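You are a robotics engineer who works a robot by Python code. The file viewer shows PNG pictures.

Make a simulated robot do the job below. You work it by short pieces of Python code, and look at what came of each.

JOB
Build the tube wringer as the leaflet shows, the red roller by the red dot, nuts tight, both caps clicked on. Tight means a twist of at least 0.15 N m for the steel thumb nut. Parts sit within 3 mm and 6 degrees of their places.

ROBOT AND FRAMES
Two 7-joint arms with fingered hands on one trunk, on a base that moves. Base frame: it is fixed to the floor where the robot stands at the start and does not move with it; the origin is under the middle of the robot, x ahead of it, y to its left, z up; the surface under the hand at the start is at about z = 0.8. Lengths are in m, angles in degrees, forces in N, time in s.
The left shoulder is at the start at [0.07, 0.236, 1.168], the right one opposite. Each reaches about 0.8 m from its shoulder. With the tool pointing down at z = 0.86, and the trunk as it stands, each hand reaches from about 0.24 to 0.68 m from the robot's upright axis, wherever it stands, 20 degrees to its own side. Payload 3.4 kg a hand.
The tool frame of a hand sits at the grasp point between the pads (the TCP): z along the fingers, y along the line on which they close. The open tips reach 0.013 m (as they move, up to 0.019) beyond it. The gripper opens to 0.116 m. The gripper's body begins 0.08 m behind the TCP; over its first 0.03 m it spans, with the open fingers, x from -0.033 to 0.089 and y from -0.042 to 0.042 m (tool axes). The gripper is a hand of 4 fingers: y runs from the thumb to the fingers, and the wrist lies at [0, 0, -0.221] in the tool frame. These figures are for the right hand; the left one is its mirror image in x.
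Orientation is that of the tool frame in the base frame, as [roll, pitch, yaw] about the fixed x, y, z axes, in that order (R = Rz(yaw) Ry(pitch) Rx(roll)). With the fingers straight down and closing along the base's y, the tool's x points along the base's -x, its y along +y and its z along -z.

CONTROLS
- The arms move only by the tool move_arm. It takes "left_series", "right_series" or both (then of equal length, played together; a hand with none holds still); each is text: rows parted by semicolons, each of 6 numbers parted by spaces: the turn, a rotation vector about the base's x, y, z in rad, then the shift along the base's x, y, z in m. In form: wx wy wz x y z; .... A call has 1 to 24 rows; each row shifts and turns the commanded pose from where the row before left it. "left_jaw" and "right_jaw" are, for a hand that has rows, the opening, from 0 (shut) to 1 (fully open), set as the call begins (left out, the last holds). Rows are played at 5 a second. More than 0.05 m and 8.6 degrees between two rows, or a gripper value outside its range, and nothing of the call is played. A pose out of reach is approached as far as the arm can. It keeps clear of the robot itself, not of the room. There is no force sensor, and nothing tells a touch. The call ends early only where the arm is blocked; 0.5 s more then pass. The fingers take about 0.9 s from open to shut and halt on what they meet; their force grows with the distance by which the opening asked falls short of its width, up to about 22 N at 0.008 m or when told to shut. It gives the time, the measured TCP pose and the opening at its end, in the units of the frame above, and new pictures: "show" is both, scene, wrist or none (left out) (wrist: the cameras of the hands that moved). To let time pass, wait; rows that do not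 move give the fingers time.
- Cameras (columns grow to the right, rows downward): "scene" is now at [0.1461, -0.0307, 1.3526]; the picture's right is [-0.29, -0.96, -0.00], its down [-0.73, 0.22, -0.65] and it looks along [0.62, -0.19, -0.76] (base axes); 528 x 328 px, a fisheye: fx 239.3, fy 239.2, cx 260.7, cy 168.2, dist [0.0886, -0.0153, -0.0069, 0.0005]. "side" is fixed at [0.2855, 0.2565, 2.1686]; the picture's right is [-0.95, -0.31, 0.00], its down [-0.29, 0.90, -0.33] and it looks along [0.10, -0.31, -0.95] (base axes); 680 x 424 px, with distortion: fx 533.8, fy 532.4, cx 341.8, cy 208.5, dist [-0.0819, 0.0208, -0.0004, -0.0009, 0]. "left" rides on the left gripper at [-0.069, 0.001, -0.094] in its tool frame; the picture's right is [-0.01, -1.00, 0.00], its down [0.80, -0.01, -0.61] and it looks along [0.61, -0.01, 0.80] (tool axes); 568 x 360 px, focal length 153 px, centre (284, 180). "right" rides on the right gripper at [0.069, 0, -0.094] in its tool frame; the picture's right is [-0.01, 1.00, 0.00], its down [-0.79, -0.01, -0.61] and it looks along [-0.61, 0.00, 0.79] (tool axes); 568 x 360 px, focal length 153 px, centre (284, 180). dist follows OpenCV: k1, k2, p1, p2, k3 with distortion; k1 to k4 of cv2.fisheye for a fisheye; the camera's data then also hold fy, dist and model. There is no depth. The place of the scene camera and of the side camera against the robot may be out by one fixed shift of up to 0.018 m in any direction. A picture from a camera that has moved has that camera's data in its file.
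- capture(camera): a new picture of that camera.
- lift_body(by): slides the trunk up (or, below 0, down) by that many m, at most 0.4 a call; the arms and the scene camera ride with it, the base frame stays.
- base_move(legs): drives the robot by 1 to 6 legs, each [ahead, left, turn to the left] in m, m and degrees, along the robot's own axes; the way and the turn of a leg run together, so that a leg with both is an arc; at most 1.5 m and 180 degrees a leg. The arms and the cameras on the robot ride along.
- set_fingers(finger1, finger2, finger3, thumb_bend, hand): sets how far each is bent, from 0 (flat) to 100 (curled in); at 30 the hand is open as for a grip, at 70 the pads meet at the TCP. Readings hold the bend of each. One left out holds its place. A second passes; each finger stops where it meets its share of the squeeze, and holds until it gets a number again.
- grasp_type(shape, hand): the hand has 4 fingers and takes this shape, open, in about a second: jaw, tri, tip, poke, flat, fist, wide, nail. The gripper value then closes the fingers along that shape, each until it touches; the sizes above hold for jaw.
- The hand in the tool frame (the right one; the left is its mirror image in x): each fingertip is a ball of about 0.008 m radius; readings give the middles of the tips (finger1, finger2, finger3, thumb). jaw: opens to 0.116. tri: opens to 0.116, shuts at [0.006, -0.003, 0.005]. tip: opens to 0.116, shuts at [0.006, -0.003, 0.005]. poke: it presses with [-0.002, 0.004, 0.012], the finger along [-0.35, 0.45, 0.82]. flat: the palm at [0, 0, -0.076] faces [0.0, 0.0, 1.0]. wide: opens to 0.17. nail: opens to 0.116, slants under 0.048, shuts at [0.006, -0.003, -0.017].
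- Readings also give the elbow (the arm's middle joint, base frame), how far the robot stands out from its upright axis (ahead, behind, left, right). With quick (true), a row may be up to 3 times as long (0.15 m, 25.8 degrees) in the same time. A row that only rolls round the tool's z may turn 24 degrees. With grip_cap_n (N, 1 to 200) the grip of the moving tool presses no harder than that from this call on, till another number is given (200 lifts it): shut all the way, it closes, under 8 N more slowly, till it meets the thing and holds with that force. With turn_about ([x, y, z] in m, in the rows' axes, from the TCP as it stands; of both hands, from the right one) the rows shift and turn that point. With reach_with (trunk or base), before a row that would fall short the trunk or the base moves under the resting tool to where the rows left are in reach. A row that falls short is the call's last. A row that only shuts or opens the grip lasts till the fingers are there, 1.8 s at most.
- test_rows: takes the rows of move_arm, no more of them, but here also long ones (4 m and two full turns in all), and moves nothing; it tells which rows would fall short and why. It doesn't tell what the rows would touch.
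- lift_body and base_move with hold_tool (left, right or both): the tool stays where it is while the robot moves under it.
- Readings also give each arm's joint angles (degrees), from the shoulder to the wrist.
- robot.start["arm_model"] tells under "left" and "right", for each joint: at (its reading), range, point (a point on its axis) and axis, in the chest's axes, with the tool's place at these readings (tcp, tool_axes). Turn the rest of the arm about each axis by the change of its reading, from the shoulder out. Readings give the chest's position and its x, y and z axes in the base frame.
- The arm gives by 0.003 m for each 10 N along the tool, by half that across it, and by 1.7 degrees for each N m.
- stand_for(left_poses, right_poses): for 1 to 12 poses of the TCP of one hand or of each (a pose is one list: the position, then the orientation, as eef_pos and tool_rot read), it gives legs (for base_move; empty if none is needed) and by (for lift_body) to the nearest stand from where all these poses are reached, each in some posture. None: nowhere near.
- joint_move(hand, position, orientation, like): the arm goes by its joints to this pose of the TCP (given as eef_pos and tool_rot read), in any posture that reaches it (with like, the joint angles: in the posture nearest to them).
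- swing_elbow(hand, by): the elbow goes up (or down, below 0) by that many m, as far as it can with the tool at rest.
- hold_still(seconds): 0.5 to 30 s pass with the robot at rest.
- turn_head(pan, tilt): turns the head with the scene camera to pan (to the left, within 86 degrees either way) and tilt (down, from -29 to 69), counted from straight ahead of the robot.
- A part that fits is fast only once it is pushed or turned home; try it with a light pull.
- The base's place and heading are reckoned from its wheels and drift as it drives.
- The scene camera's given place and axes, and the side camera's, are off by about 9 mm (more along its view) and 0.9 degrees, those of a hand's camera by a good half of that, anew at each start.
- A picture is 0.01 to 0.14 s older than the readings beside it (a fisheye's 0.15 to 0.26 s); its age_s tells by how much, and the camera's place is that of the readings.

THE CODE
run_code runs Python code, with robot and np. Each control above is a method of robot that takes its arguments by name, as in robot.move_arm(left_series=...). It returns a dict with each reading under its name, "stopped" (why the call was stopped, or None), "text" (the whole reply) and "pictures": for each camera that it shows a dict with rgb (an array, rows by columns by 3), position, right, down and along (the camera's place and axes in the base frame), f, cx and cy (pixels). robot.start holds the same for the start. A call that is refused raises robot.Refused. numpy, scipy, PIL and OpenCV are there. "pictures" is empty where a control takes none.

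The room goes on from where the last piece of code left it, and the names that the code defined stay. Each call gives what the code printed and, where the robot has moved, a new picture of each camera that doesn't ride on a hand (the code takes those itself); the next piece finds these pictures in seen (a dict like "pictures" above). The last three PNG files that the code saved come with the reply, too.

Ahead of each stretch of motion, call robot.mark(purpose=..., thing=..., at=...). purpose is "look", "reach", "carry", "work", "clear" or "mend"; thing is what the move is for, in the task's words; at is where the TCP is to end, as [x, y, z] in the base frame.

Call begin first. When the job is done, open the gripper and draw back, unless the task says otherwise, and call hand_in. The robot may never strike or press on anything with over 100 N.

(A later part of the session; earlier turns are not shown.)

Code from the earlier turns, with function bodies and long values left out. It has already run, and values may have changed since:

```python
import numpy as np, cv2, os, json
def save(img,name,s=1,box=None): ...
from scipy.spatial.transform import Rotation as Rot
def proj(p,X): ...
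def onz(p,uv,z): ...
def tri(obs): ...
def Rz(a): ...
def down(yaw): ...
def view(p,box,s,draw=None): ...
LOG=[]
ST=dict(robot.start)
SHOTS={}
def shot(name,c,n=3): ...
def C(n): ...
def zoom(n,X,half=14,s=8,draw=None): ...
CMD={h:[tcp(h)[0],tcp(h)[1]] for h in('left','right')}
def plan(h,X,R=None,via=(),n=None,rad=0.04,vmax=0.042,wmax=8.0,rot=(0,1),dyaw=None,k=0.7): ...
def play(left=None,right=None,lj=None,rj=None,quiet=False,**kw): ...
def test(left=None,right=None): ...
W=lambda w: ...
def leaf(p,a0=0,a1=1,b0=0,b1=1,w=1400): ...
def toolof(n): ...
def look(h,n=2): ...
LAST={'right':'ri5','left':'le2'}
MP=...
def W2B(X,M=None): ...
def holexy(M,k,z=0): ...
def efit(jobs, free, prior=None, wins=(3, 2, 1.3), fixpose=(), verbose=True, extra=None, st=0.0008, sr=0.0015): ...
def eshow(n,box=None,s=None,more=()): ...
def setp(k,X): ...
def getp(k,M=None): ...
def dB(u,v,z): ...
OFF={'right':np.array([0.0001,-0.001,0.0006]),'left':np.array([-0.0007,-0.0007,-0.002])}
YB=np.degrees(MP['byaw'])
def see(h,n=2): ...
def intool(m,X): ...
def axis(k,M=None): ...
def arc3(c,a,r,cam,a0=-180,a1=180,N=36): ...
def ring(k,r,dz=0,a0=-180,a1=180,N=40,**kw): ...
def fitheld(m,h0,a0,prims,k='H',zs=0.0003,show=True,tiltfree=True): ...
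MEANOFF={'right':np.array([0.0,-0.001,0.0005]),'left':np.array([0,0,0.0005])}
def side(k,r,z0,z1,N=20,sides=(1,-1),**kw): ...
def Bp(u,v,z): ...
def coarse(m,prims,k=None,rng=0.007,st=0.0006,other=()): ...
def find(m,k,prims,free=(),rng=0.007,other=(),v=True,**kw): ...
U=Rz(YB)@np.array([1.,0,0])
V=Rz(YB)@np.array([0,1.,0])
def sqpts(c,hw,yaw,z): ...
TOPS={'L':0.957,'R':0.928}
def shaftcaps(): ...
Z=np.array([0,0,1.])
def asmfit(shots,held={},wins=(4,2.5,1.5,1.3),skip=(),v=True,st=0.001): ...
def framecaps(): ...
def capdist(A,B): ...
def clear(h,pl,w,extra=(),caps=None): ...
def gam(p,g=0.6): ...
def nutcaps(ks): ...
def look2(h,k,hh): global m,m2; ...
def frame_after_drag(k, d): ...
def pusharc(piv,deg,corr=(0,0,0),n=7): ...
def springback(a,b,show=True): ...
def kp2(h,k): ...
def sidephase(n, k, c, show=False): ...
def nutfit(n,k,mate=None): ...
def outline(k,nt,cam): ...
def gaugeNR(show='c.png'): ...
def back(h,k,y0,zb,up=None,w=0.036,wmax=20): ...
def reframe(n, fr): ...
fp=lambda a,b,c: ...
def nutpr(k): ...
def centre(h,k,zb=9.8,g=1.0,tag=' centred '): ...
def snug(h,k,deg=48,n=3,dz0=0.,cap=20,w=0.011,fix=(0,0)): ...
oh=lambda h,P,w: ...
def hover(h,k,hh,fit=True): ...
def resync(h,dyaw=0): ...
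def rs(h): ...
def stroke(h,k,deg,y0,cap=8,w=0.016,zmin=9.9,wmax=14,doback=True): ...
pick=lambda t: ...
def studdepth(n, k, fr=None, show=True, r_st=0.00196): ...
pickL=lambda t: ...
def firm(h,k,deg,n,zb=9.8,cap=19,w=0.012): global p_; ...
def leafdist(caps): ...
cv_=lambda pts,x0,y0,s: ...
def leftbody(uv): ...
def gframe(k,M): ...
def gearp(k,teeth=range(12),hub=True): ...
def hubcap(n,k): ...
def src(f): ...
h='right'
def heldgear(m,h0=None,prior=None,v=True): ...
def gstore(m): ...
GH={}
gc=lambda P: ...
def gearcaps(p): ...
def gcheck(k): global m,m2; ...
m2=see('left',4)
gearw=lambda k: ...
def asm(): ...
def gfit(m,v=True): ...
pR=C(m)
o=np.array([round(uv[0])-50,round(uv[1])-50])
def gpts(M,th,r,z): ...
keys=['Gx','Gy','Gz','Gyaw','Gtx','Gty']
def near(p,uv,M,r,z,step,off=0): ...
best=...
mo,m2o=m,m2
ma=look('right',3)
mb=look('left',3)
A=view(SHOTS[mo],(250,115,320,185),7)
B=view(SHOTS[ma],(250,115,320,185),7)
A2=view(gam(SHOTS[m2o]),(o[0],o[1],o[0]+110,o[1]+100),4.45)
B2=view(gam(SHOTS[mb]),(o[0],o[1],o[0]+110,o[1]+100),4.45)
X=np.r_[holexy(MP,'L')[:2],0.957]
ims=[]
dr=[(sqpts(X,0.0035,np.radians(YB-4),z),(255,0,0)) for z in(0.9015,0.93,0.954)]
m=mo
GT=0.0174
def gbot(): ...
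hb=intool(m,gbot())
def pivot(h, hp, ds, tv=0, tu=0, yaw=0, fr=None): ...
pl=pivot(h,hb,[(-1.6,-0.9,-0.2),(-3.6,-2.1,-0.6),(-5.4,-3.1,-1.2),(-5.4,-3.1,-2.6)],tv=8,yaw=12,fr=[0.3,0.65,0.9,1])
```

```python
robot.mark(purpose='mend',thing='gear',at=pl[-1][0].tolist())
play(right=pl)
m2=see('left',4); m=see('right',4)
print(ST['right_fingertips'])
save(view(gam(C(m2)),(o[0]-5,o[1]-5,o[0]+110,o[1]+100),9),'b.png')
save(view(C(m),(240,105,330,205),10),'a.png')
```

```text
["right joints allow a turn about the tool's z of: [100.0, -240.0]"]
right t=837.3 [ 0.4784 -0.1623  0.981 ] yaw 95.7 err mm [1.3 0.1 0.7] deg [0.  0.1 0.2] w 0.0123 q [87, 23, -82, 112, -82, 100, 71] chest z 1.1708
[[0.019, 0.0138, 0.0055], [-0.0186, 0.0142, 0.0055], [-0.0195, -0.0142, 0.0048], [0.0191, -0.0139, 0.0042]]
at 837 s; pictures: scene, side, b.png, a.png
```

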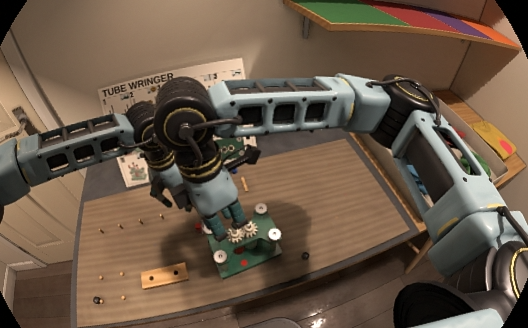

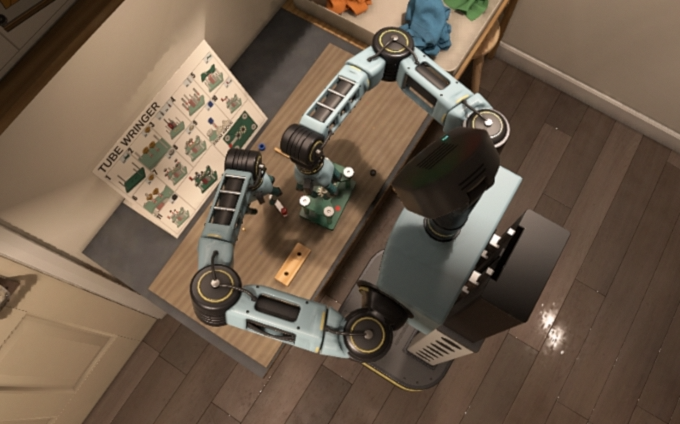

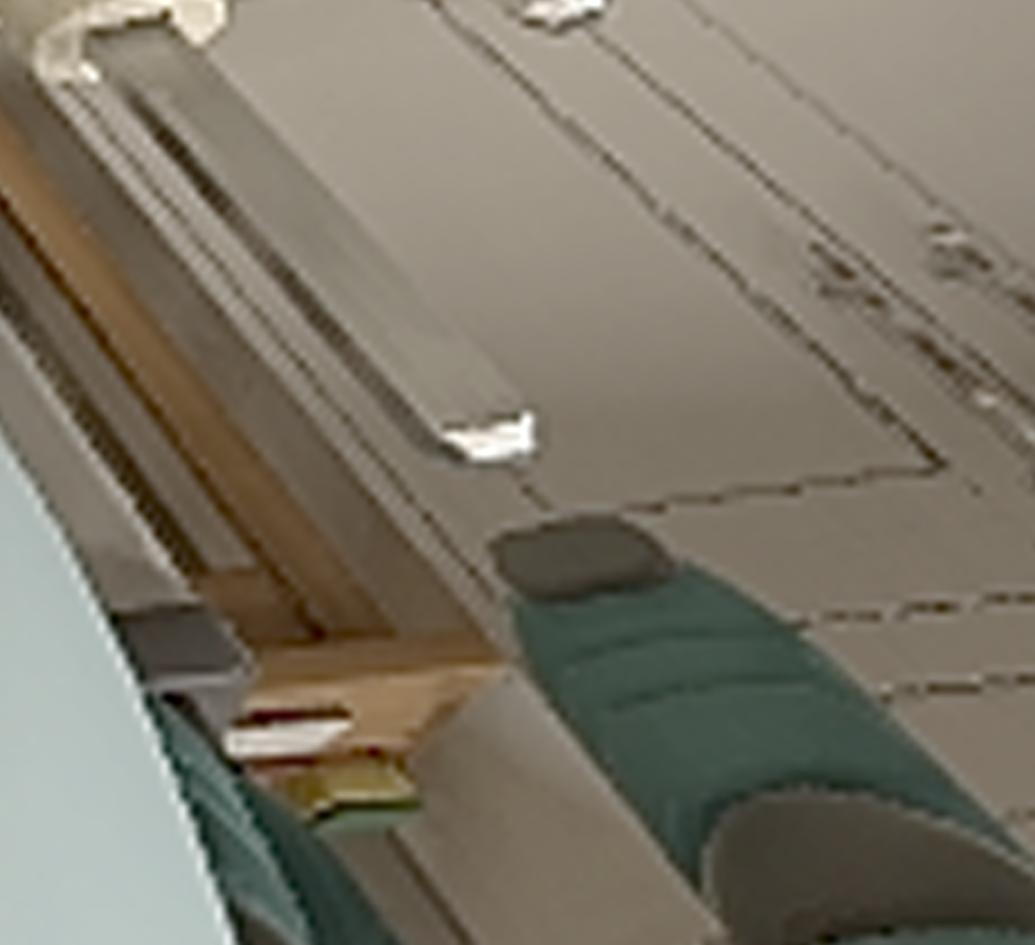

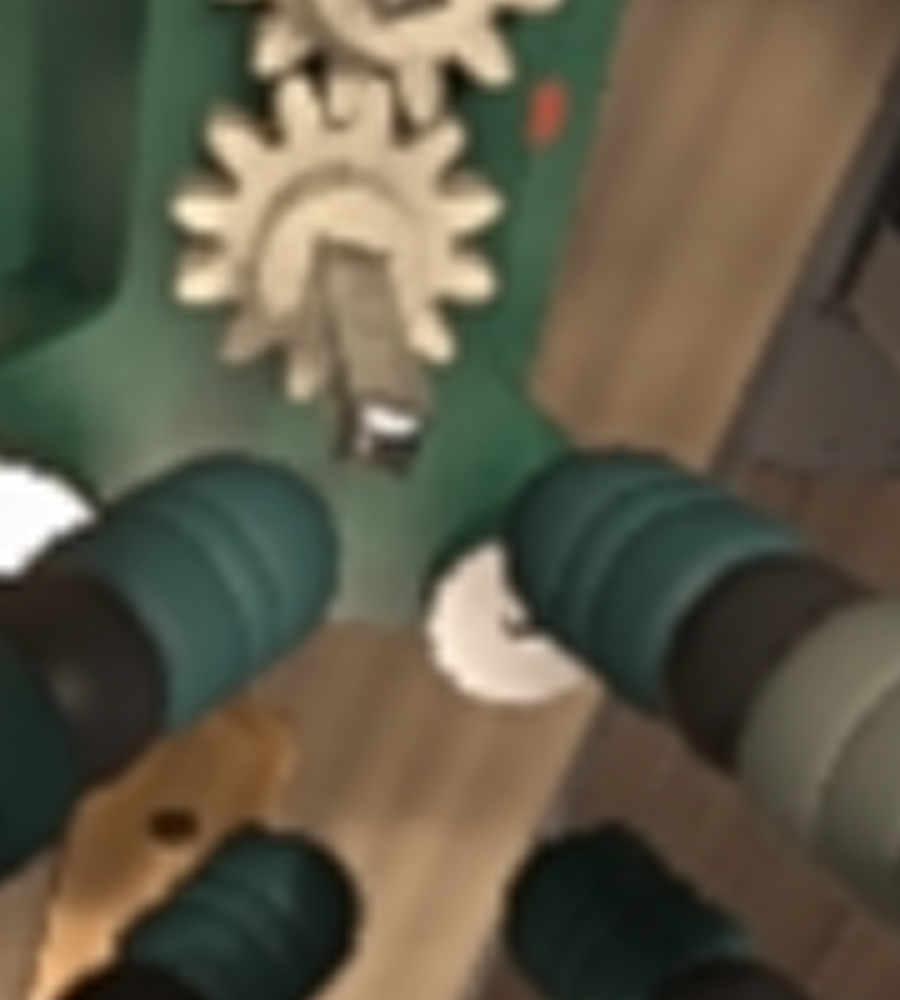

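```python
GEARS=['R','L']
asmfit([m,m2],wins=(5,3,2,1.3))
for g,n in(('left',m2),('right',m)): OFF[g]=toolof(n)[0]-CMD[g][0]
setp('GB',np.r_[holexy(MP,'L')[:2],0.9178]); MP['GByaw']=np.radians(YB-7); MP['GBtx']=MP['GBty']=0
setp('GA',np.r_[holexy(MP,'R')[:2],0.9178])
efit({m:(gearp('GB')+gearp('GA'),hubcap(m,'GB')+hubcap(m,'GA'),shaftcaps())},['GBx','GBy','GByaw','GAx','GAy','GAyaw'],prior=dict(GByaw=0.2,GAyaw=0.2),fixpose=[m],wins=(2,1.5,1.2))
for k in('GA','GB'): print(k,(W2B(getp(k))*1000).round(2),np.degrees(MP[k+'yaw'])-YB)
save(eshow(m),'a.png')
save(zoom(gam(C(m2)),Bp(0,0,0.915),48,12,draw=[(arc3(getp(k),Z,0.0092,C(m2)['position']),(0,255,255)) for k in('GA','GB')]),'b.png')
```

```text
bx=477.32(0.76) by=-195.88(0.76) byaw=-7.23(0.13)
ri576_ pert [ 1.18 -0.58 -0.57] [ 0.   -0.01  0.01] sd [0.76 0.76 0.35] pw:40/0.16 pb:16/0.11 psh:47/0.20 eu1:49/0.13 eu-1:39/0.10
le575_ pert [-1.14  0.59 -0.18] [-0.05  0.03 -0.04] sd [0.76 0.76 0.35] pw:25/0.09 pa:1/1.09 pb:6/0.38 psh:17/0.43 eu1:41/0.22 eu-1:12/0.39 ev-1:21/0.46
frame: shift [ 0.8 -4.8] turn 7.2
GBx=478.40(0.19) GBy=-180.31(0.15) GByaw=-12.09(0.67) GAx=474.67(0.13) GAy=-211.04(0.12) GAyaw=15.99(0.47)
ri576_  GBtooth:106/0.15 GB_oghr:37/0.15 GAtooth:128/0.12 GA_oghr:44/0.26
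GA [ -0.73 -15.37  93.45] 23.2175119101648
GB [-0.89 15.58 93.45] -4.863575402747971
at 837 s; pictures: a.png, b.png
```

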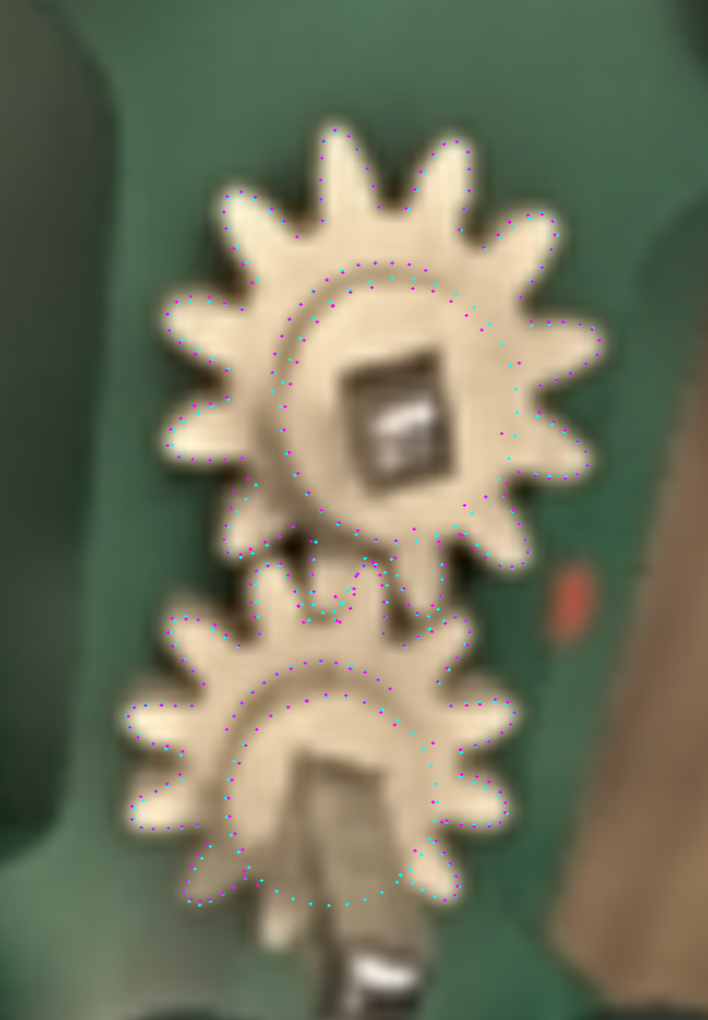

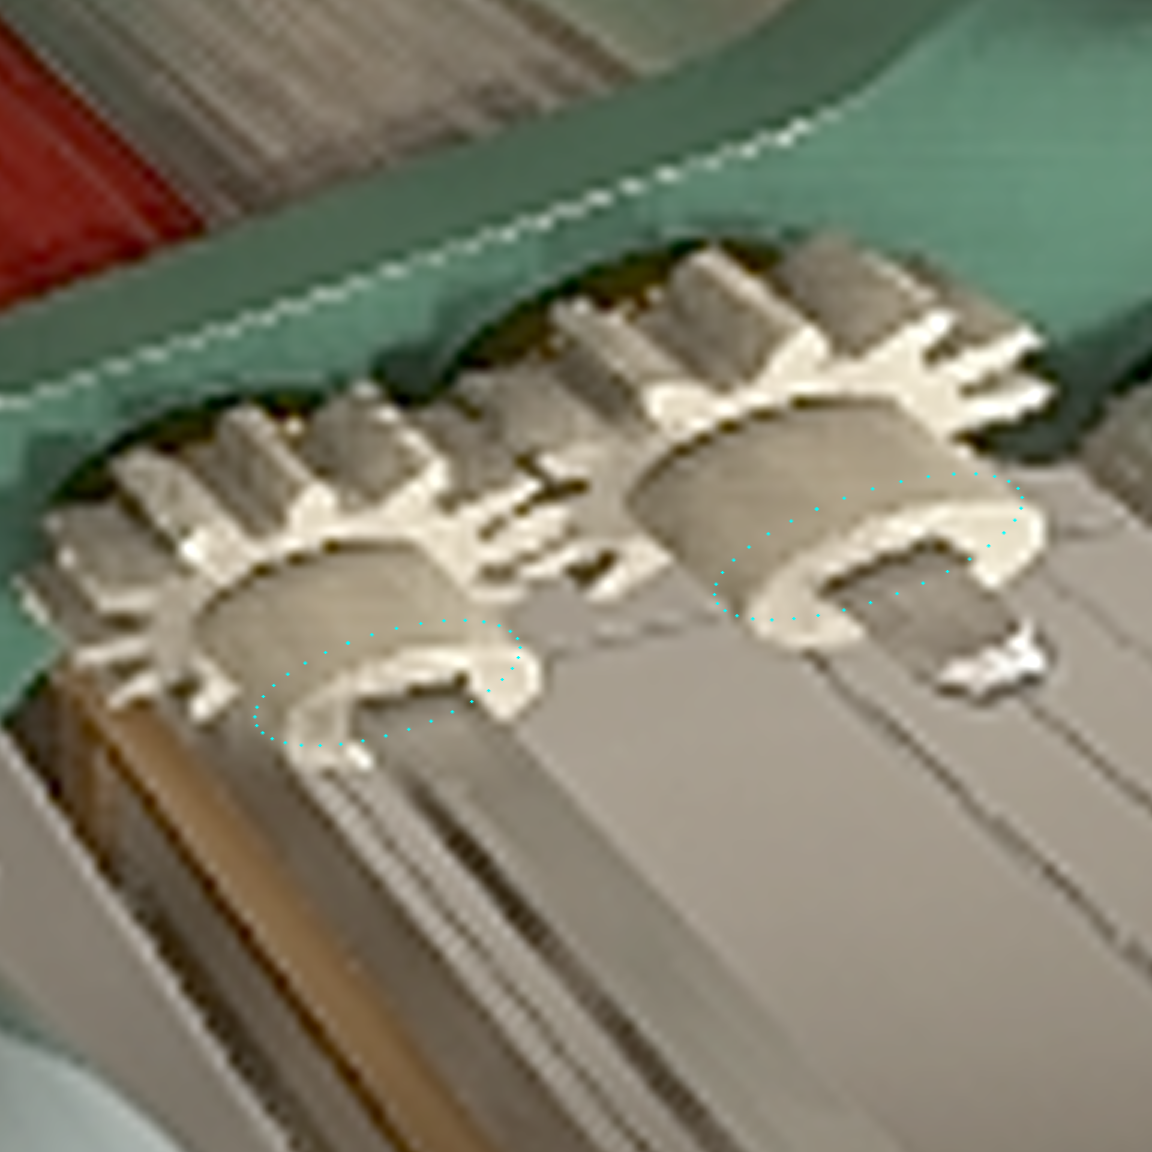

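```python
for k in('GA','GB'): MP[k+'z']=0.9195
CO=np.array([0.702,-0.281,0.824]); CR=np.array([0.618,-0.154,0.822])
shot('sc_a','scene',4); shot('si_a','side',4)
ims=[zoom(gam(C(n)),CO,16,13) for n in (m,'sc_a','si_a','ri556_','ri560_','ri569_')]
save(np.vstack([np.hstack(ims[:3]),np.hstack(ims[3:])]),'a.png')
ims=[zoom(gam(C(n)),CR+[-0.02,0.015,0.005],40,8) for n in (m,m2,'ri572_','sc_a')]
save(np.vstack([np.hstack(ims[:2]),np.hstack(ims[2:])]),'b.png')
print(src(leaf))
```

```text
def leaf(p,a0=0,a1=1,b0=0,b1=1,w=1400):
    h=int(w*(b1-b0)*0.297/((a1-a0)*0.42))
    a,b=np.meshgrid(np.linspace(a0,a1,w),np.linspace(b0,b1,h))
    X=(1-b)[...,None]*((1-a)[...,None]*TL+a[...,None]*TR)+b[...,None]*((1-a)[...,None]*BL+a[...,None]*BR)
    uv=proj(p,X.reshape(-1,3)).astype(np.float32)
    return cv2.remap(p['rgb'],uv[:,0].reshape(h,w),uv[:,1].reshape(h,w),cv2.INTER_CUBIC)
at 837 s; pictures: a.png, b.png
```

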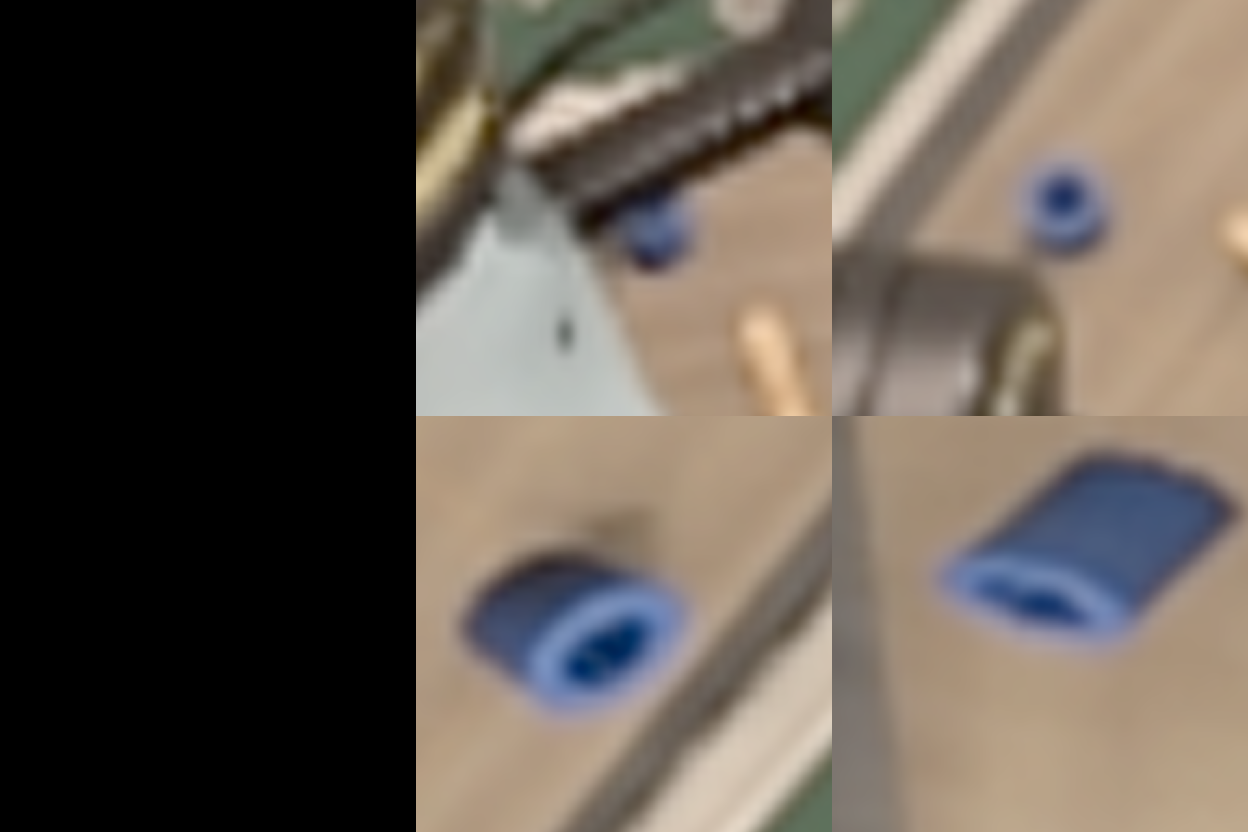

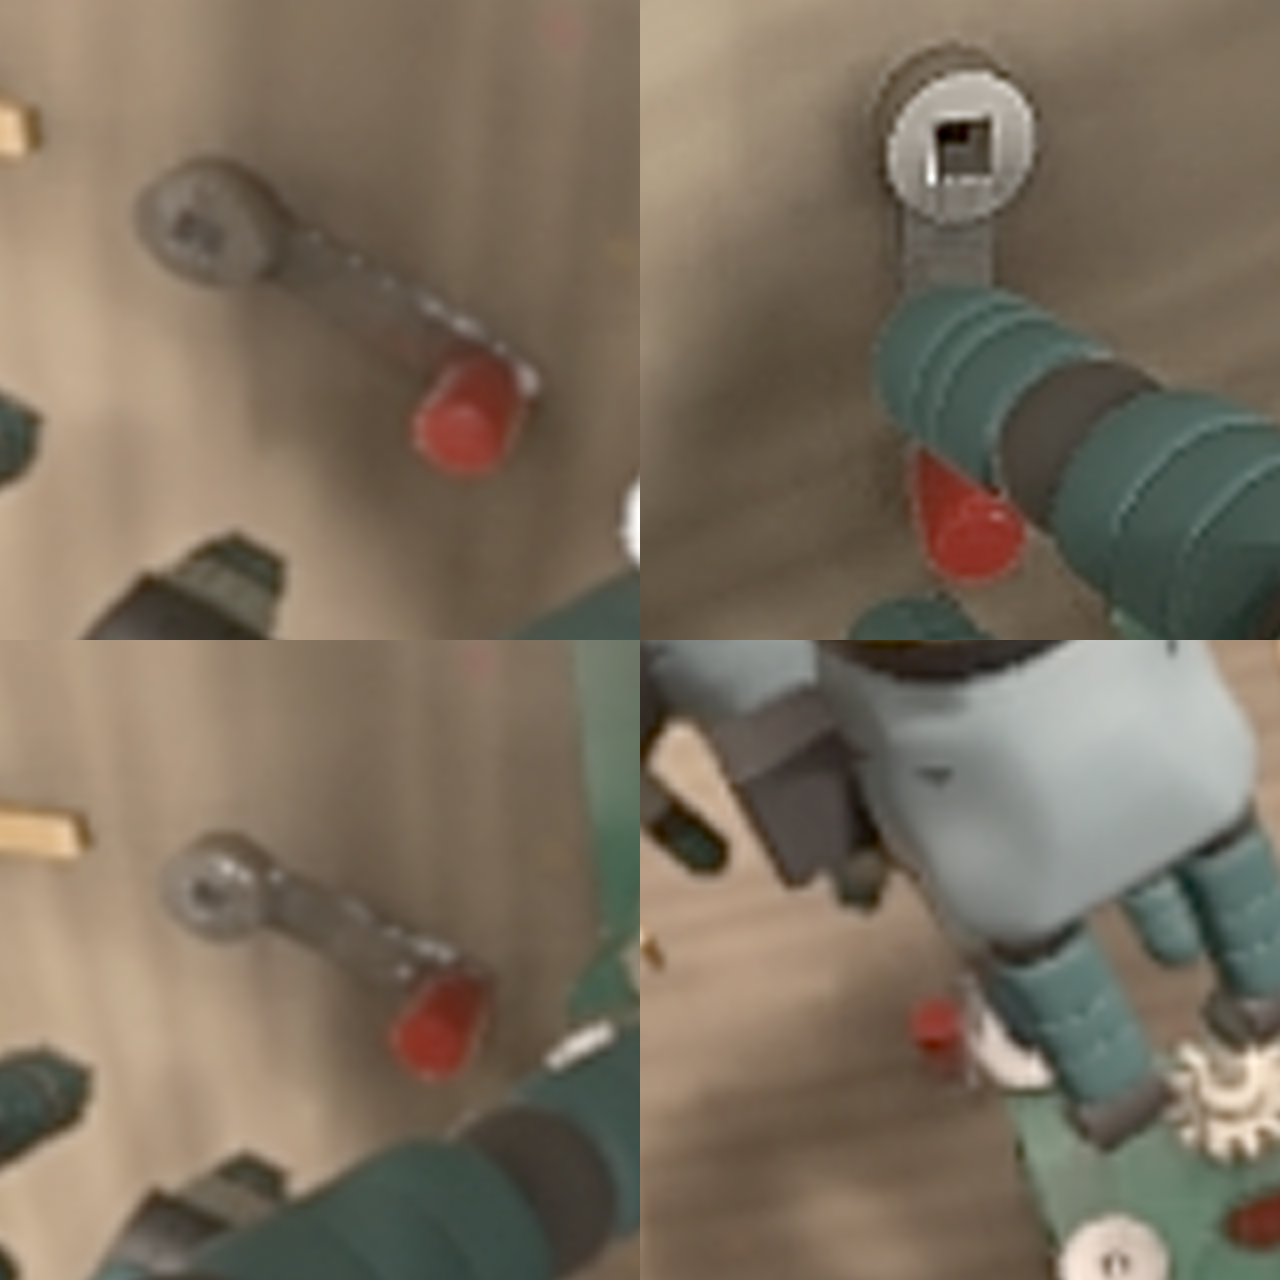

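```python
def unz(n,X,half,s,px):
    uv=proj(C(n),X)[0]; o=np.array([round(uv[0])-half,round(uv[1])-half]); return (np.array(px,float)+.5)/s-.5+o
obs=[(C('ri560_'),unz('ri560_',CO,16,13,(607-416,648-416))),(C('ri569_'),unz('ri569_',CO,16,13,(1038-832,600-416))),(C('si_a'),unz('si_a',CO,16,13,(1062-832,197)))]
print(tri(obs),tri(obs[:2]))
setp('C',tri(obs[:2])[0]); MP['cr_']=0.008; MP['ci']=0.0055; MP['ch']=0.016
def colp(k='C',bottom=True): return [ring(k,'cr_',N=36,sig=0.6),ring(k,'ci',N=24,sig=0.5)]+side(k,'cr_',-0.012,-0.002,N=8)+([ring(k,'cr_',dz='ch',a0=110,a1=250,N=14)] if bottom else [])
ns=['ri560_','ri562_','ri564_','ri568_','ri569_']
efit({n:(colp(),) for n in ns},['Cx','Cy','Cz','cr_','ci','ch'],wins=(3,2,1.5),st=0.0005,sr=0.0005)
save(np.hstack([eshow(n,box=np.r_[proj(C(n),getp('C'))[0]-18,proj(C(n),getp('C'))[0]+18].round(),s=12) for n in ('ri560_','ri568_','ri569_')]),'a.png')
CRc=CR+[-0.02,0.015,0.005]
hubo=[(C(m),unz(m,CRc,40,8,(198,228))),(C(m2),unz(m2,CRc,40,8,(962-640,147))),(C('ri572_'),unz('ri572_',CRc,40,8,(210,892-640)))]
kno=[(C(m),unz(m,CRc,40,8,(463,430))),(C(m2),unz(m2,CRc,40,8,(973-640,535))),(C('ri572_'),unz('ri572_',CRc,40,8,(428,1042-640)))]
print(tri(hubo),tri(kno))
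```

```text
(array([ 0.7019, -0.2848,  0.8219]), [[-0.5, 0.5], [0.9, 0.1], [-0.5, 0.0]]) (array([ 0.7031, -0.2842,  0.8216]), [[0.2, 0.1], [0.3, -0.1]])
Cx=701.32(0.42) Cy=-284.22(0.31) Cz=823.11(0.43) cr_=8.09(0.07) ci=4.68(0.14) ch=13.70(0.18)
ri560_ pert [0.56 0.22 0.38] [ 0.   -0.01  0.01] sd [0.39 0.34 0.4 ] C_ocr_:38/0.20 C_oci:24/0.16 C_scr_:16/0.15
ri562_ pert [ 0.03 -0.39  0.26] [-0.01 -0.   -0.  ] sd [0.39 0.34 0.4 ] C_ocr_:40/0.16 C_oci:24/0.09 C_scr_:16/0.18
ri564_ pert [ 0.11  0.35 -0.1 ] [ 0.01 -0.    0.01] sd [0.39 0.34 0.4 ] C_ocr_:41/0.16 C_oci:23/0.11 C_scr_:16/0.12
ri568_ pert [-0.01 -0.28  0.15] [-0. -0. -0.] sd [0.39 0.34 0.4 ] C_ocr_:42/0.22 C_oci:24/0.09 C_scr_:16/0.13
ri569_ pert [-0.68  0.09 -0.71] [-0.01  0.01  0.01] sd [0.41 0.5  0.4 ] C_ocr_:49/0.25 C_oci:18/0.31 C_scr_:16/0.09
(array([ 0.6177, -0.1547,  0.8224]), [[-0.2, 0.1], [0.6, -0.9], [0.5, 0.5]]) (array([ 0.5747, -0.1228,  0.8397]), [[-0.7, 0.3], [0.6, -0.7], [0.8, 0.3]])
at 837 s; pictures: a.png
```

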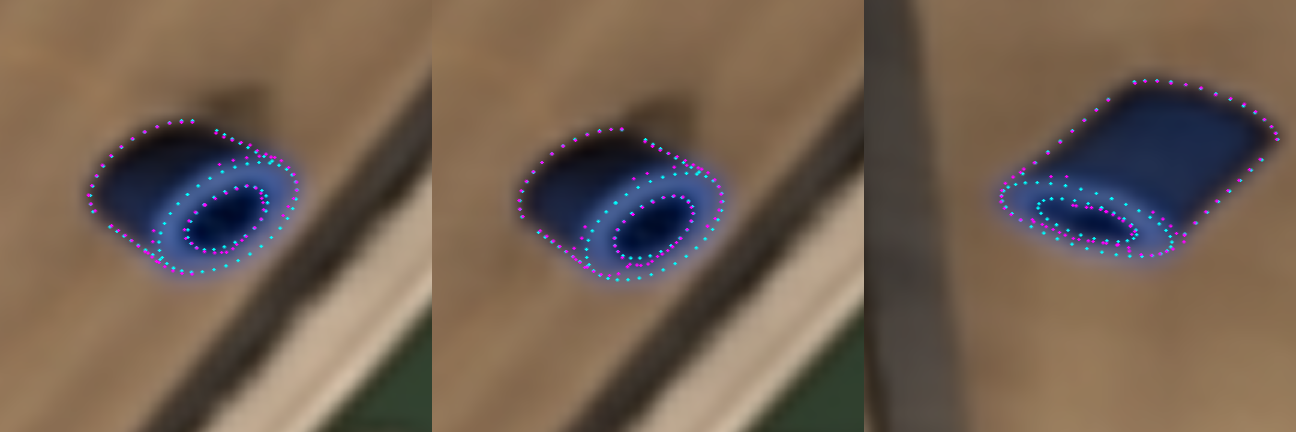

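```python
p=C('ri560_'); save(zoom(gam(p),getp('C')+[-0.03,0,0],60,8),'a.png')
CP=getp('C').copy()
for yw in range(0,360,15):
    R=down(yw); X=np.r_[CP[:2],0.8088+0.0145]-R@np.array([0.019,0,0])
    print(yw,leafdist(oh('right',(X,R),0.024)),round(capdist(oh('right',(X,R),0.024),oh('left',CMD['left'],0.034))*1000),end=' | ')
```

```text
0 6 73 | 15 5 67 | 30 7 61 | 45 10 55 | 60 15 50 | 75 23 46 | 90 25 44 | 105 26 43 | 120 29 45 | 135 32 49 | 150 37 53 | 165 41 59 | 180 37 65 | 195 33 72 | 210 29 77 | 225 27 82 | 240 25 86 | 255 23 79 | 270 16 74 | 285 10 74 | 300 7 75 | 315 5 76 | 330 6 81 | 345 9 79 |
at 837 s; pictures: a.png
```

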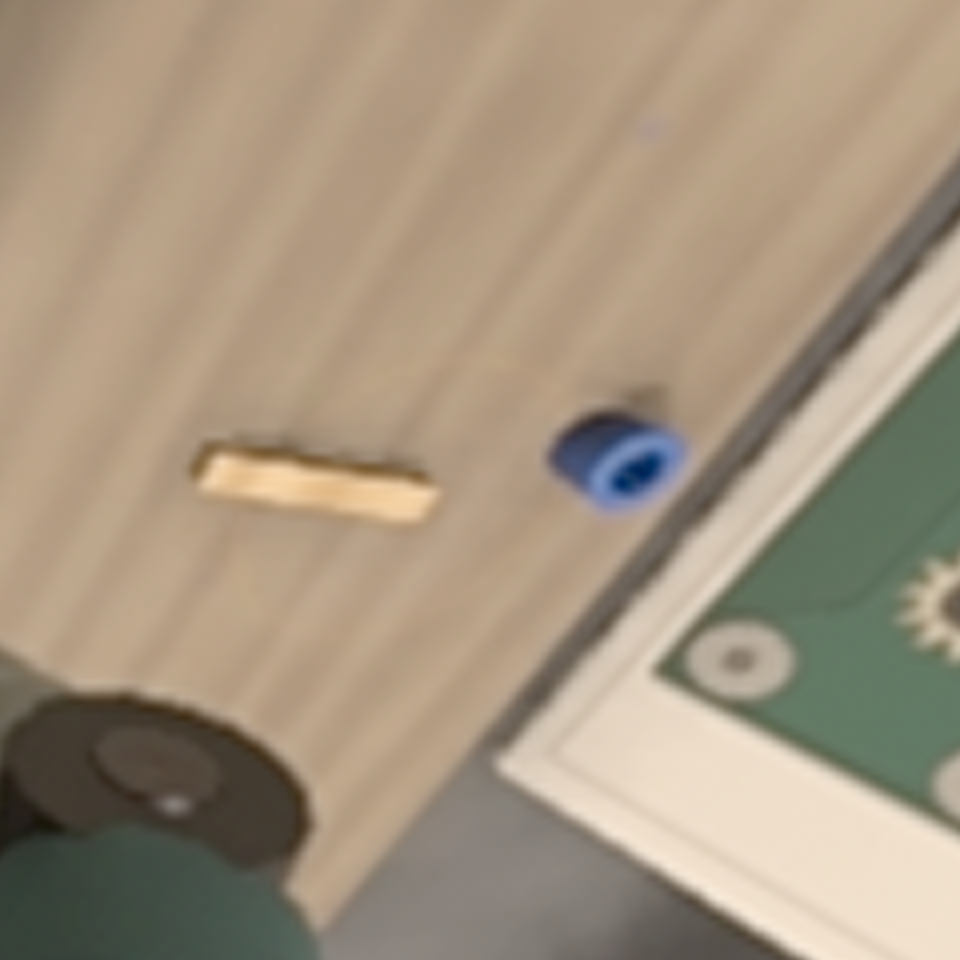

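```python
Xc=getp('C')+[-0.03,0,0]
S1=onz(p,unz('ri560_',Xc,60,8,(430,505)),0.816); S2=onz(p,unz('ri560_',Xc,60,8,(208,470)),0.816); print(S1,S2)
STRIP=[(S1-[0,0,0.004],S2-[0,0,0.004],0.005,0.005)]
for yw in (90,105,120,135):
    R=down(yw); X=np.r_[CP[:2],0.8088+0.0145]-R@np.array([0.019,0,0])
    print(yw,round(capdist(oh('right',(X,R),0.026),STRIP)*1000),round(capdist(oh('right',(X,R),0.0),STRIP)*1000))
Rc=down(108); XC=np.r_[CP[:2],0.823+0.019]-Rc@np.array([0.019,0,0])-MEANOFF[h]
rs(h); c=CMD[h][0]
pl=plan(h,XC,Rc,via=[c+dB(40,-60,5),np.r_[XC[:2]+dB(-25,-15,0)[:2],0.93]],rad=0.05)
print(len(pl),clear(h,pl,0.026),[round(capdist(oh(h,P,0.026),oh('left',CMD['left'],0.034))*1000) for P in pl],[leafdist(oh(h,P,0.026)) for P in pl])
test(right=pl)
```

```text
[ 0.6676 -0.2923  0.816 ] [ 0.6185 -0.2801  0.816 ]
90 3 13
105 2 12
120 4 13
135 6 15
11 [20, 15, 23, 47, 59, 77, 99, 108, 111, 116, 120] [49, 51, 54, 51, 49, 50, 55, 50, 47, 44, 42] [296, 284, 263, 230, 193, 154, 117, 83, 61, 45, 35]
every row is in reach
right fingertips at the last pose, as now bent (base frame): [[0.688, -0.287, 0.836], [0.676, -0.251, 0.836], [0.703, -0.242, 0.836], [0.715, -0.278, 0.837]]
at 837 s; pictures: scene, side
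```

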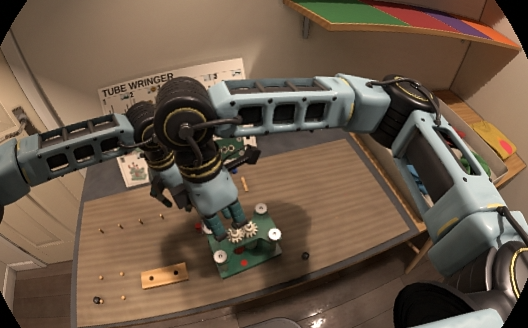

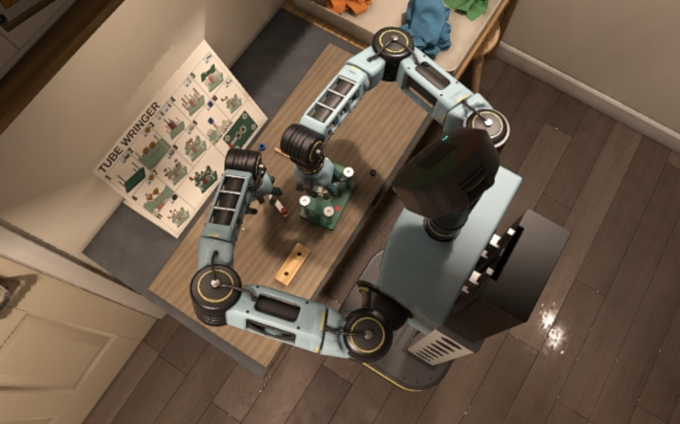

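```python
Rc=down(78); XC=np.r_[CP[:2],0.823+0.019]-Rc@np.array([0.019,0,0])-MEANOFF[h]
pl=plan(h,XC,Rc,via=[c+dB(40,-60,5),np.r_[XC[:2]+dB(-25,-15,0)[:2],0.93]],rad=0.05)
print(min(clear(h,pl,0.026)),min([round(capdist(oh(h,P,0.026),oh('left',CMD['left'],0.034))*1000) for P in pl]),min([leafdist(oh(h,P,0.026)) for P in pl]))
robot.mark(purpose='reach',thing='blue collar',at=(XC-[0,0,0.019]).tolist())
play(right=pl,rj=W(0.025))
m=see('right',4); OFF[h]=toolof(m)[0]-CMD[h][0]
x=find(m,'C',colp(),free=['cr_','ci'],prior=dict(cr_=0.0003,ci=0.001))
save(eshow(m),'a.png'); save(C(m)['rgb'],'b.png',2)
```

```text
14 44 32
["right joints allow a turn about the tool's z of: [130.0, -210.0]"]
right t=840.0 [ 0.7066 -0.2631  0.8411] yaw 78.5 err mm [1.3 1.  0.1] deg [-0.   0.4  0.5] w 0.0243 q [78, 7, -89, 47, -99, 82, 38] chest z 1.1708
Cx=700.13(0.07) Cy=-283.06(0.08) cr_=8.29(0.06) ci=5.13(0.09)
ri577_  C_ocr_:49/0.11 C_oci:24/0.10 C_scr_:16/0.11
C coarse [-1.   0.8] in tool [20.27  1.82 18.05]
at 840 s; pictures: scene, side, a.png, b.png
```

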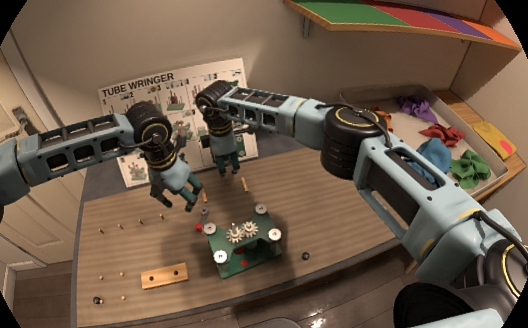

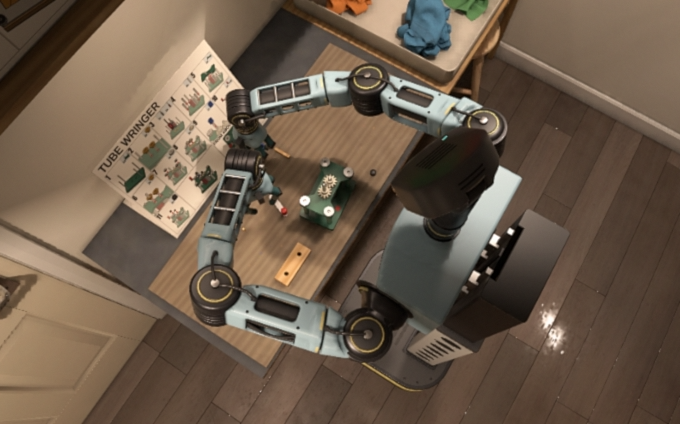

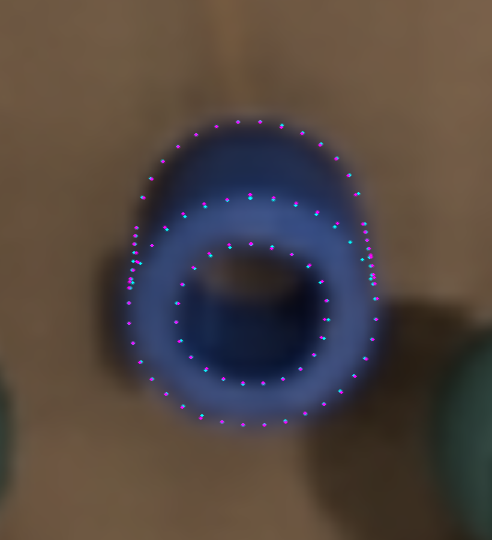

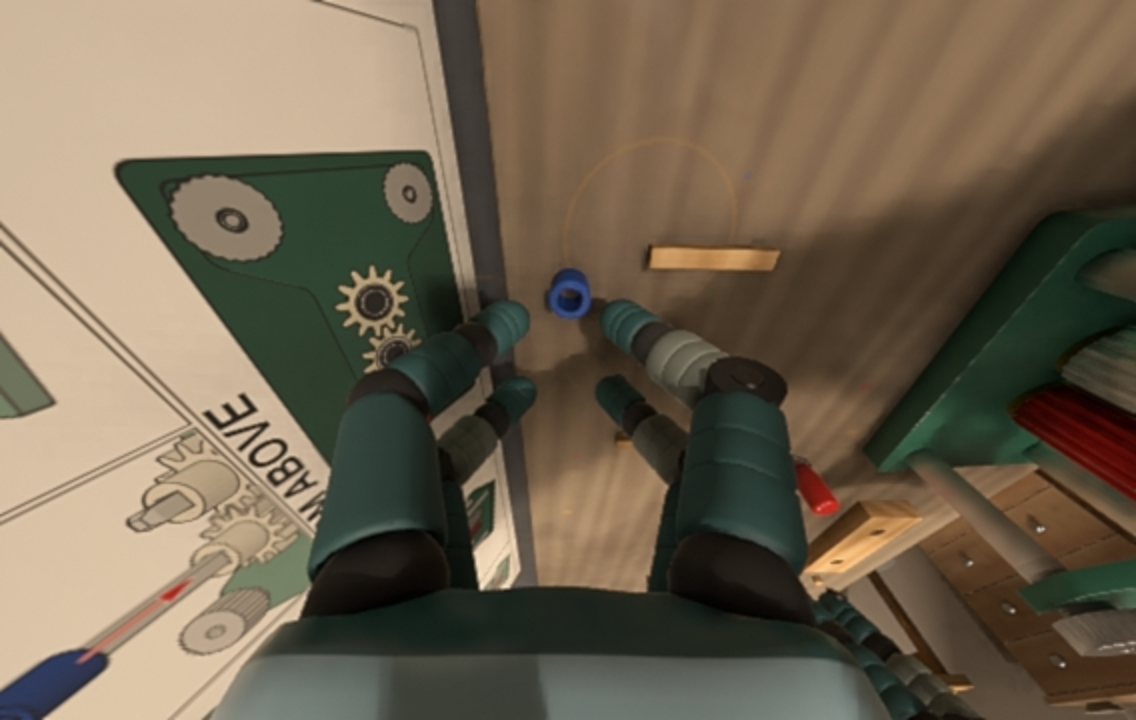

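```python
HC=np.array([0.019,0,0.0008])
rs(h); c,R=CMD[h]; X=c+R@(x-HC)
play(right=plan(h,X,n=3,k=0.5),rj=W(0.0215))
m=see('right',4); OFF[h]=toolof(m)[0]-CMD[h][0]
x=find(m,'C',colp(),rng=0.004); print(ST['right_fingertips'])
save(eshow(m,box=(245,125,325,190),s=12),'a.png')
```

```text
resync [ 0.   0.8 -0.4]
["right joints allow a turn about the tool's z of: [130.0, -210.0]"]
right t=841.0 [ 0.7043 -0.265   0.8236] yaw 78.5 err mm [ 1.1 -0.8  0.2] deg [-0.1  0.2  0.5] w 0.0212 q [76, 7, -89, 47, -99, 80, 38] chest z 1.1708
Cx=700.15(0.06) Cy=-282.90(0.07)
ri578_  C_ocr_:50/0.15 C_oci:24/0.13 C_scr_:13/0.30
C coarse [0.2 0.2] in tool [18.2  -0.59  0.48]
[[0.0195, 0.0194, 0.0038], [-0.0188, 0.0177, 0.0058], [-0.0196, -0.0192, 0.0055], [0.0191, -0.0191, 0.0049]]
at 841 s; pictures: scene, side, a.png
```

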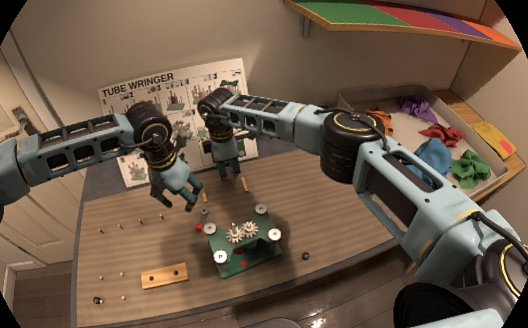

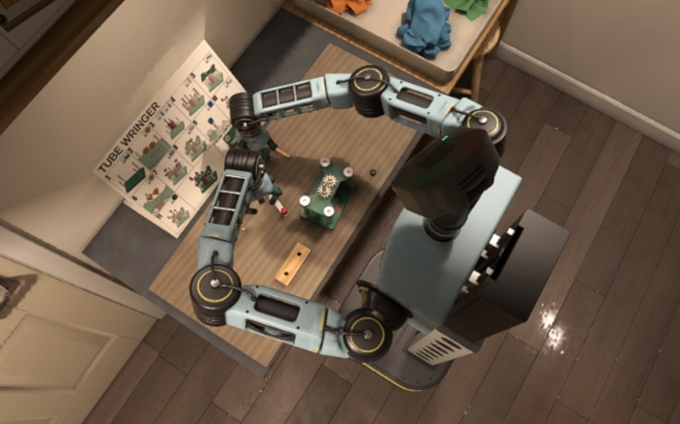

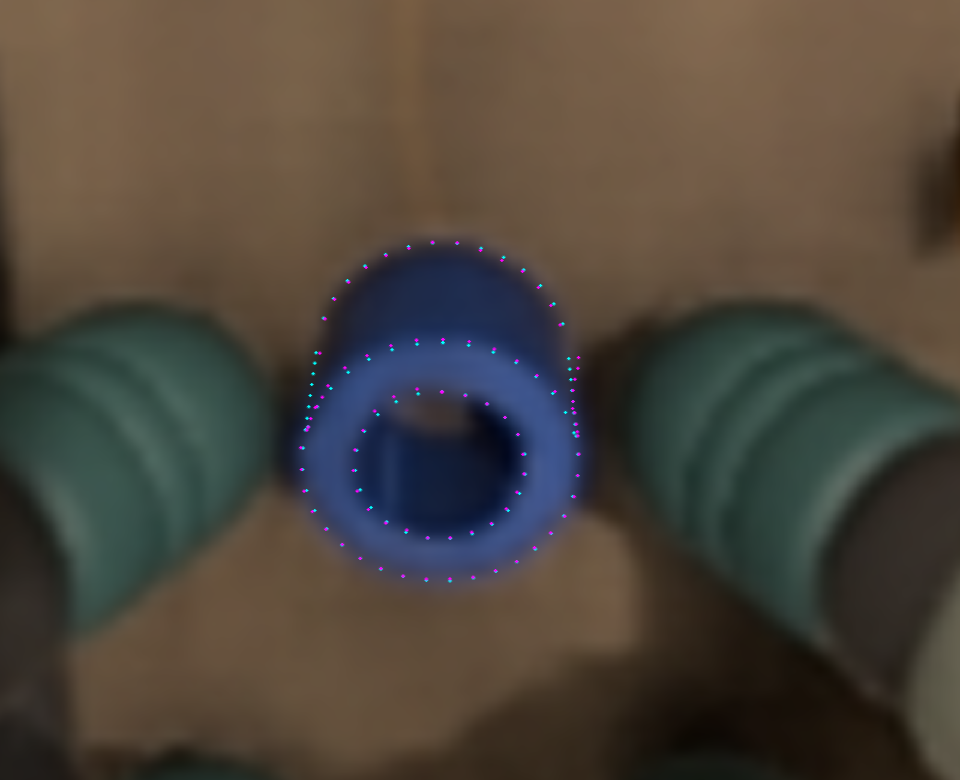

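```python
c,R=CMD[h]; X=c+R@np.array([-0.001,-0.0005,0])
play(right=[(X,R)]*2,rj=W(0.0105),quiet=True); print(ST['right_fingertips'])
Rp=down(YB+90); XP=np.r_[holexy(MP,'L')[:2],0.957+0.014+0.010]-Rp@HC-np.array([0.0,0.0,0.0006])
robot.mark(purpose='carry',thing='blue collar',at=(XP-[0,0,0.046]).tolist())
rs(h)
play(right=plan(h,CMD[h][0]+dB(-3,0,35),n=3,k=0.5))
m=see('right',4)
hC_,aC_=fitheld(m,HC,np.array([0,0,-1.0]),colp(),k='C',zs=0.001); print(ST['right_fingertips'])
save(eshow(m,box=(245,125,325,190),s=12),'a.png')
```

```text
["right joints allow a turn about the tool's z of: [130.0, -210.0]"]
[[0.0183, 0.0141, 0.0043], [-0.0198, 0.0066, 0.0014], [-0.0192, -0.0065, 0.0019], [0.0193, -0.0131, 0.0041]]
   resync [-0.2 -0.9  0.1]
["right joints allow a turn about the tool's z of: [130.0, -210.0]"]
right t=843.1 [ 0.702  -0.2651  0.8575] yaw 78.5 err mm [ 1.2 -1.2 -1. ] deg [0.  0.1 0.5] w 0.0131 q [79, 10, -88, 52, -98, 84, 41] chest z 1.1707
Cx=697.51(0.14) Cy=-281.85(0.34) Cz=858.34(0.60) Ctx=-0.65(0.86) Cty=-0.96(0.74)
ri579_  C_ocr_:37/0.11 C_oci:23/0.12
in tool [17.96  0.23 -0.08] tilt uv [-0.5 -1. ]
[[0.0183, 0.0141, 0.0043], [-0.0198, 0.0066, 0.0014], [-0.0192, -0.0065, 0.0019], [0.0193, -0.0131, 0.0041]]
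at 843 s; pictures: scene, side, a.png
```

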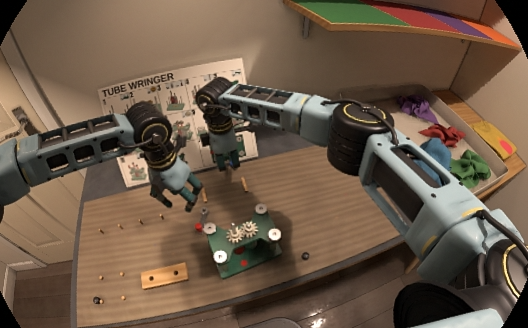

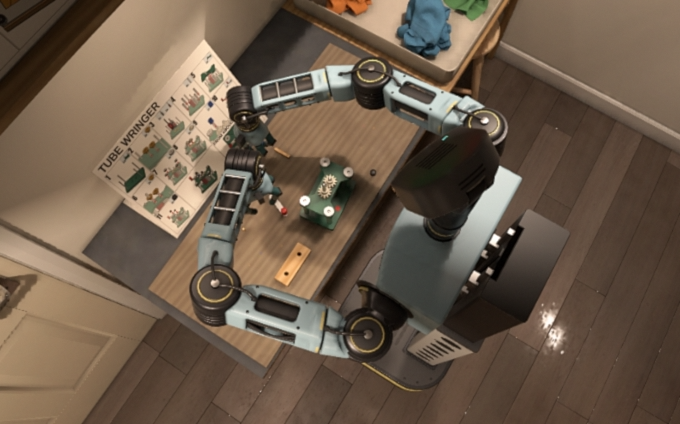

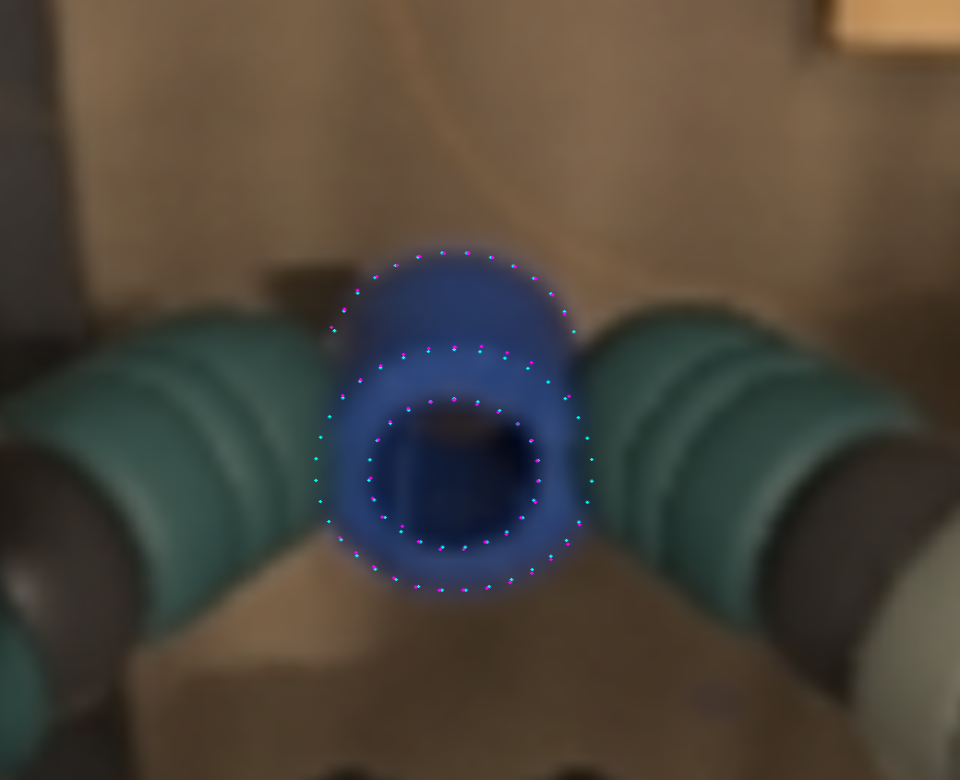

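```python
XP=np.r_[holexy(MP,'L')[:2],0.957+0.014+0.007]-Rp@hC_-np.array([-0.0006,0.0003,0.0008])
rs(h); c=CMD[h][0]
pl=plan(h,XP,Rp,via=[c+dB(-25,-5,90),XP+dB(70,-25,14)],rad=0.05)
colc=lambda P:[(P[0]+P[1]@(hC_+[0,0,0.007]),)*2+(0.0105,0.0105)]
print(len(pl),clear(h,pl,0.013),[round(capdist(colc(P),framecaps())*1000) for P in pl],min([round(capdist(oh(h,P,0.013),oh('left',CMD['left'],0.034))*1000) for P in pl]))
play(right=pl)
def ccheck():
    global m,m2,hC_,aC_
    m2=see('left',4); m=see('right',4)
    asmfit([m,m2],held={'right':[(hC_,hC_+[0,0,0.014],0.010,0.010)]},wins=(5,3,2,1.3),v=False)
    for g,n in(('left',m2),('right',m)): OFF[g]=toolof(n)[0]-CMD[g][0]
    t,R=toolof(m); setp('C',t+R@hC_); print('coarse',coarse(m,colp(),'C',0.004,st=0.0005))
    hC_,aC_=fitheld(m,intool(m,getp('C')),aC_,colp(),k='C',zs=0.0007)
    b=getp('C')-axis('C')*0.014
    print('bottom rel shaft',(W2B(b)-W2B(np.r_[holexy(MP,'L')[:2],TOPS['L']]))*1000, ST['right_fingertips'])
    save(eshow(m,box=(245,120,325,190),s=11),'a.png')
    save(zoom(gam(C(m2)),b,45,11,draw=[(sqpts(holexy(MP,'L'),0.0035,np.radians(YB-4),0.954),(255,0,0)),(arc3(b,axis('C'),0.008,C(m2)['position']),(0,255,255)),(arc3(getp('C'),axis('C'),0.008,C(m2)['position']),(0,255,255))]),'b.png')
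ccheck()
```

```text
10 [126, 123, 123, 114, 93, 76, 50, 25, 9, 10] [170, 161, 149, 128, 101, 83, 63, 32, 9, 1] 22
["right joints allow a turn about the tool's z of: [80.0, -250.0]"]
right t=845.7 [ 0.4849 -0.1626  0.9769] yaw 82.9 err mm [ 2.5  0.4 -0.2] deg [-0.  -0.1  0.1] w 0.0131 q [87, 24, -82, 118, -90, 97, 86] chest z 1.1706
frame: shift [ 1.1 -5. ] turn 7.6
coarse [0. 0. 0.]
Cx=482.23(0.11) Cy=-180.63(0.29) Cz=977.84(0.51) Ctx=-0.48(0.85) Cty=-2.15(0.67)
ri581_  C_ocr_:36/0.10 C_oci:24/0.09
in tool [18.11  0.27 -0.4 ] tilt uv [-0.2 -2.2]
bottom rel shaft [2.8367 0.9479 6.8498] [[0.0183, 0.0141, 0.0043], [-0.0198, 0.0066, 0.0014], [-0.0192, -0.0065, 0.0019], [0.0193, -0.0131, 0.0041]]
at 846 s; pictures: scene, side, a.png, b.png
```

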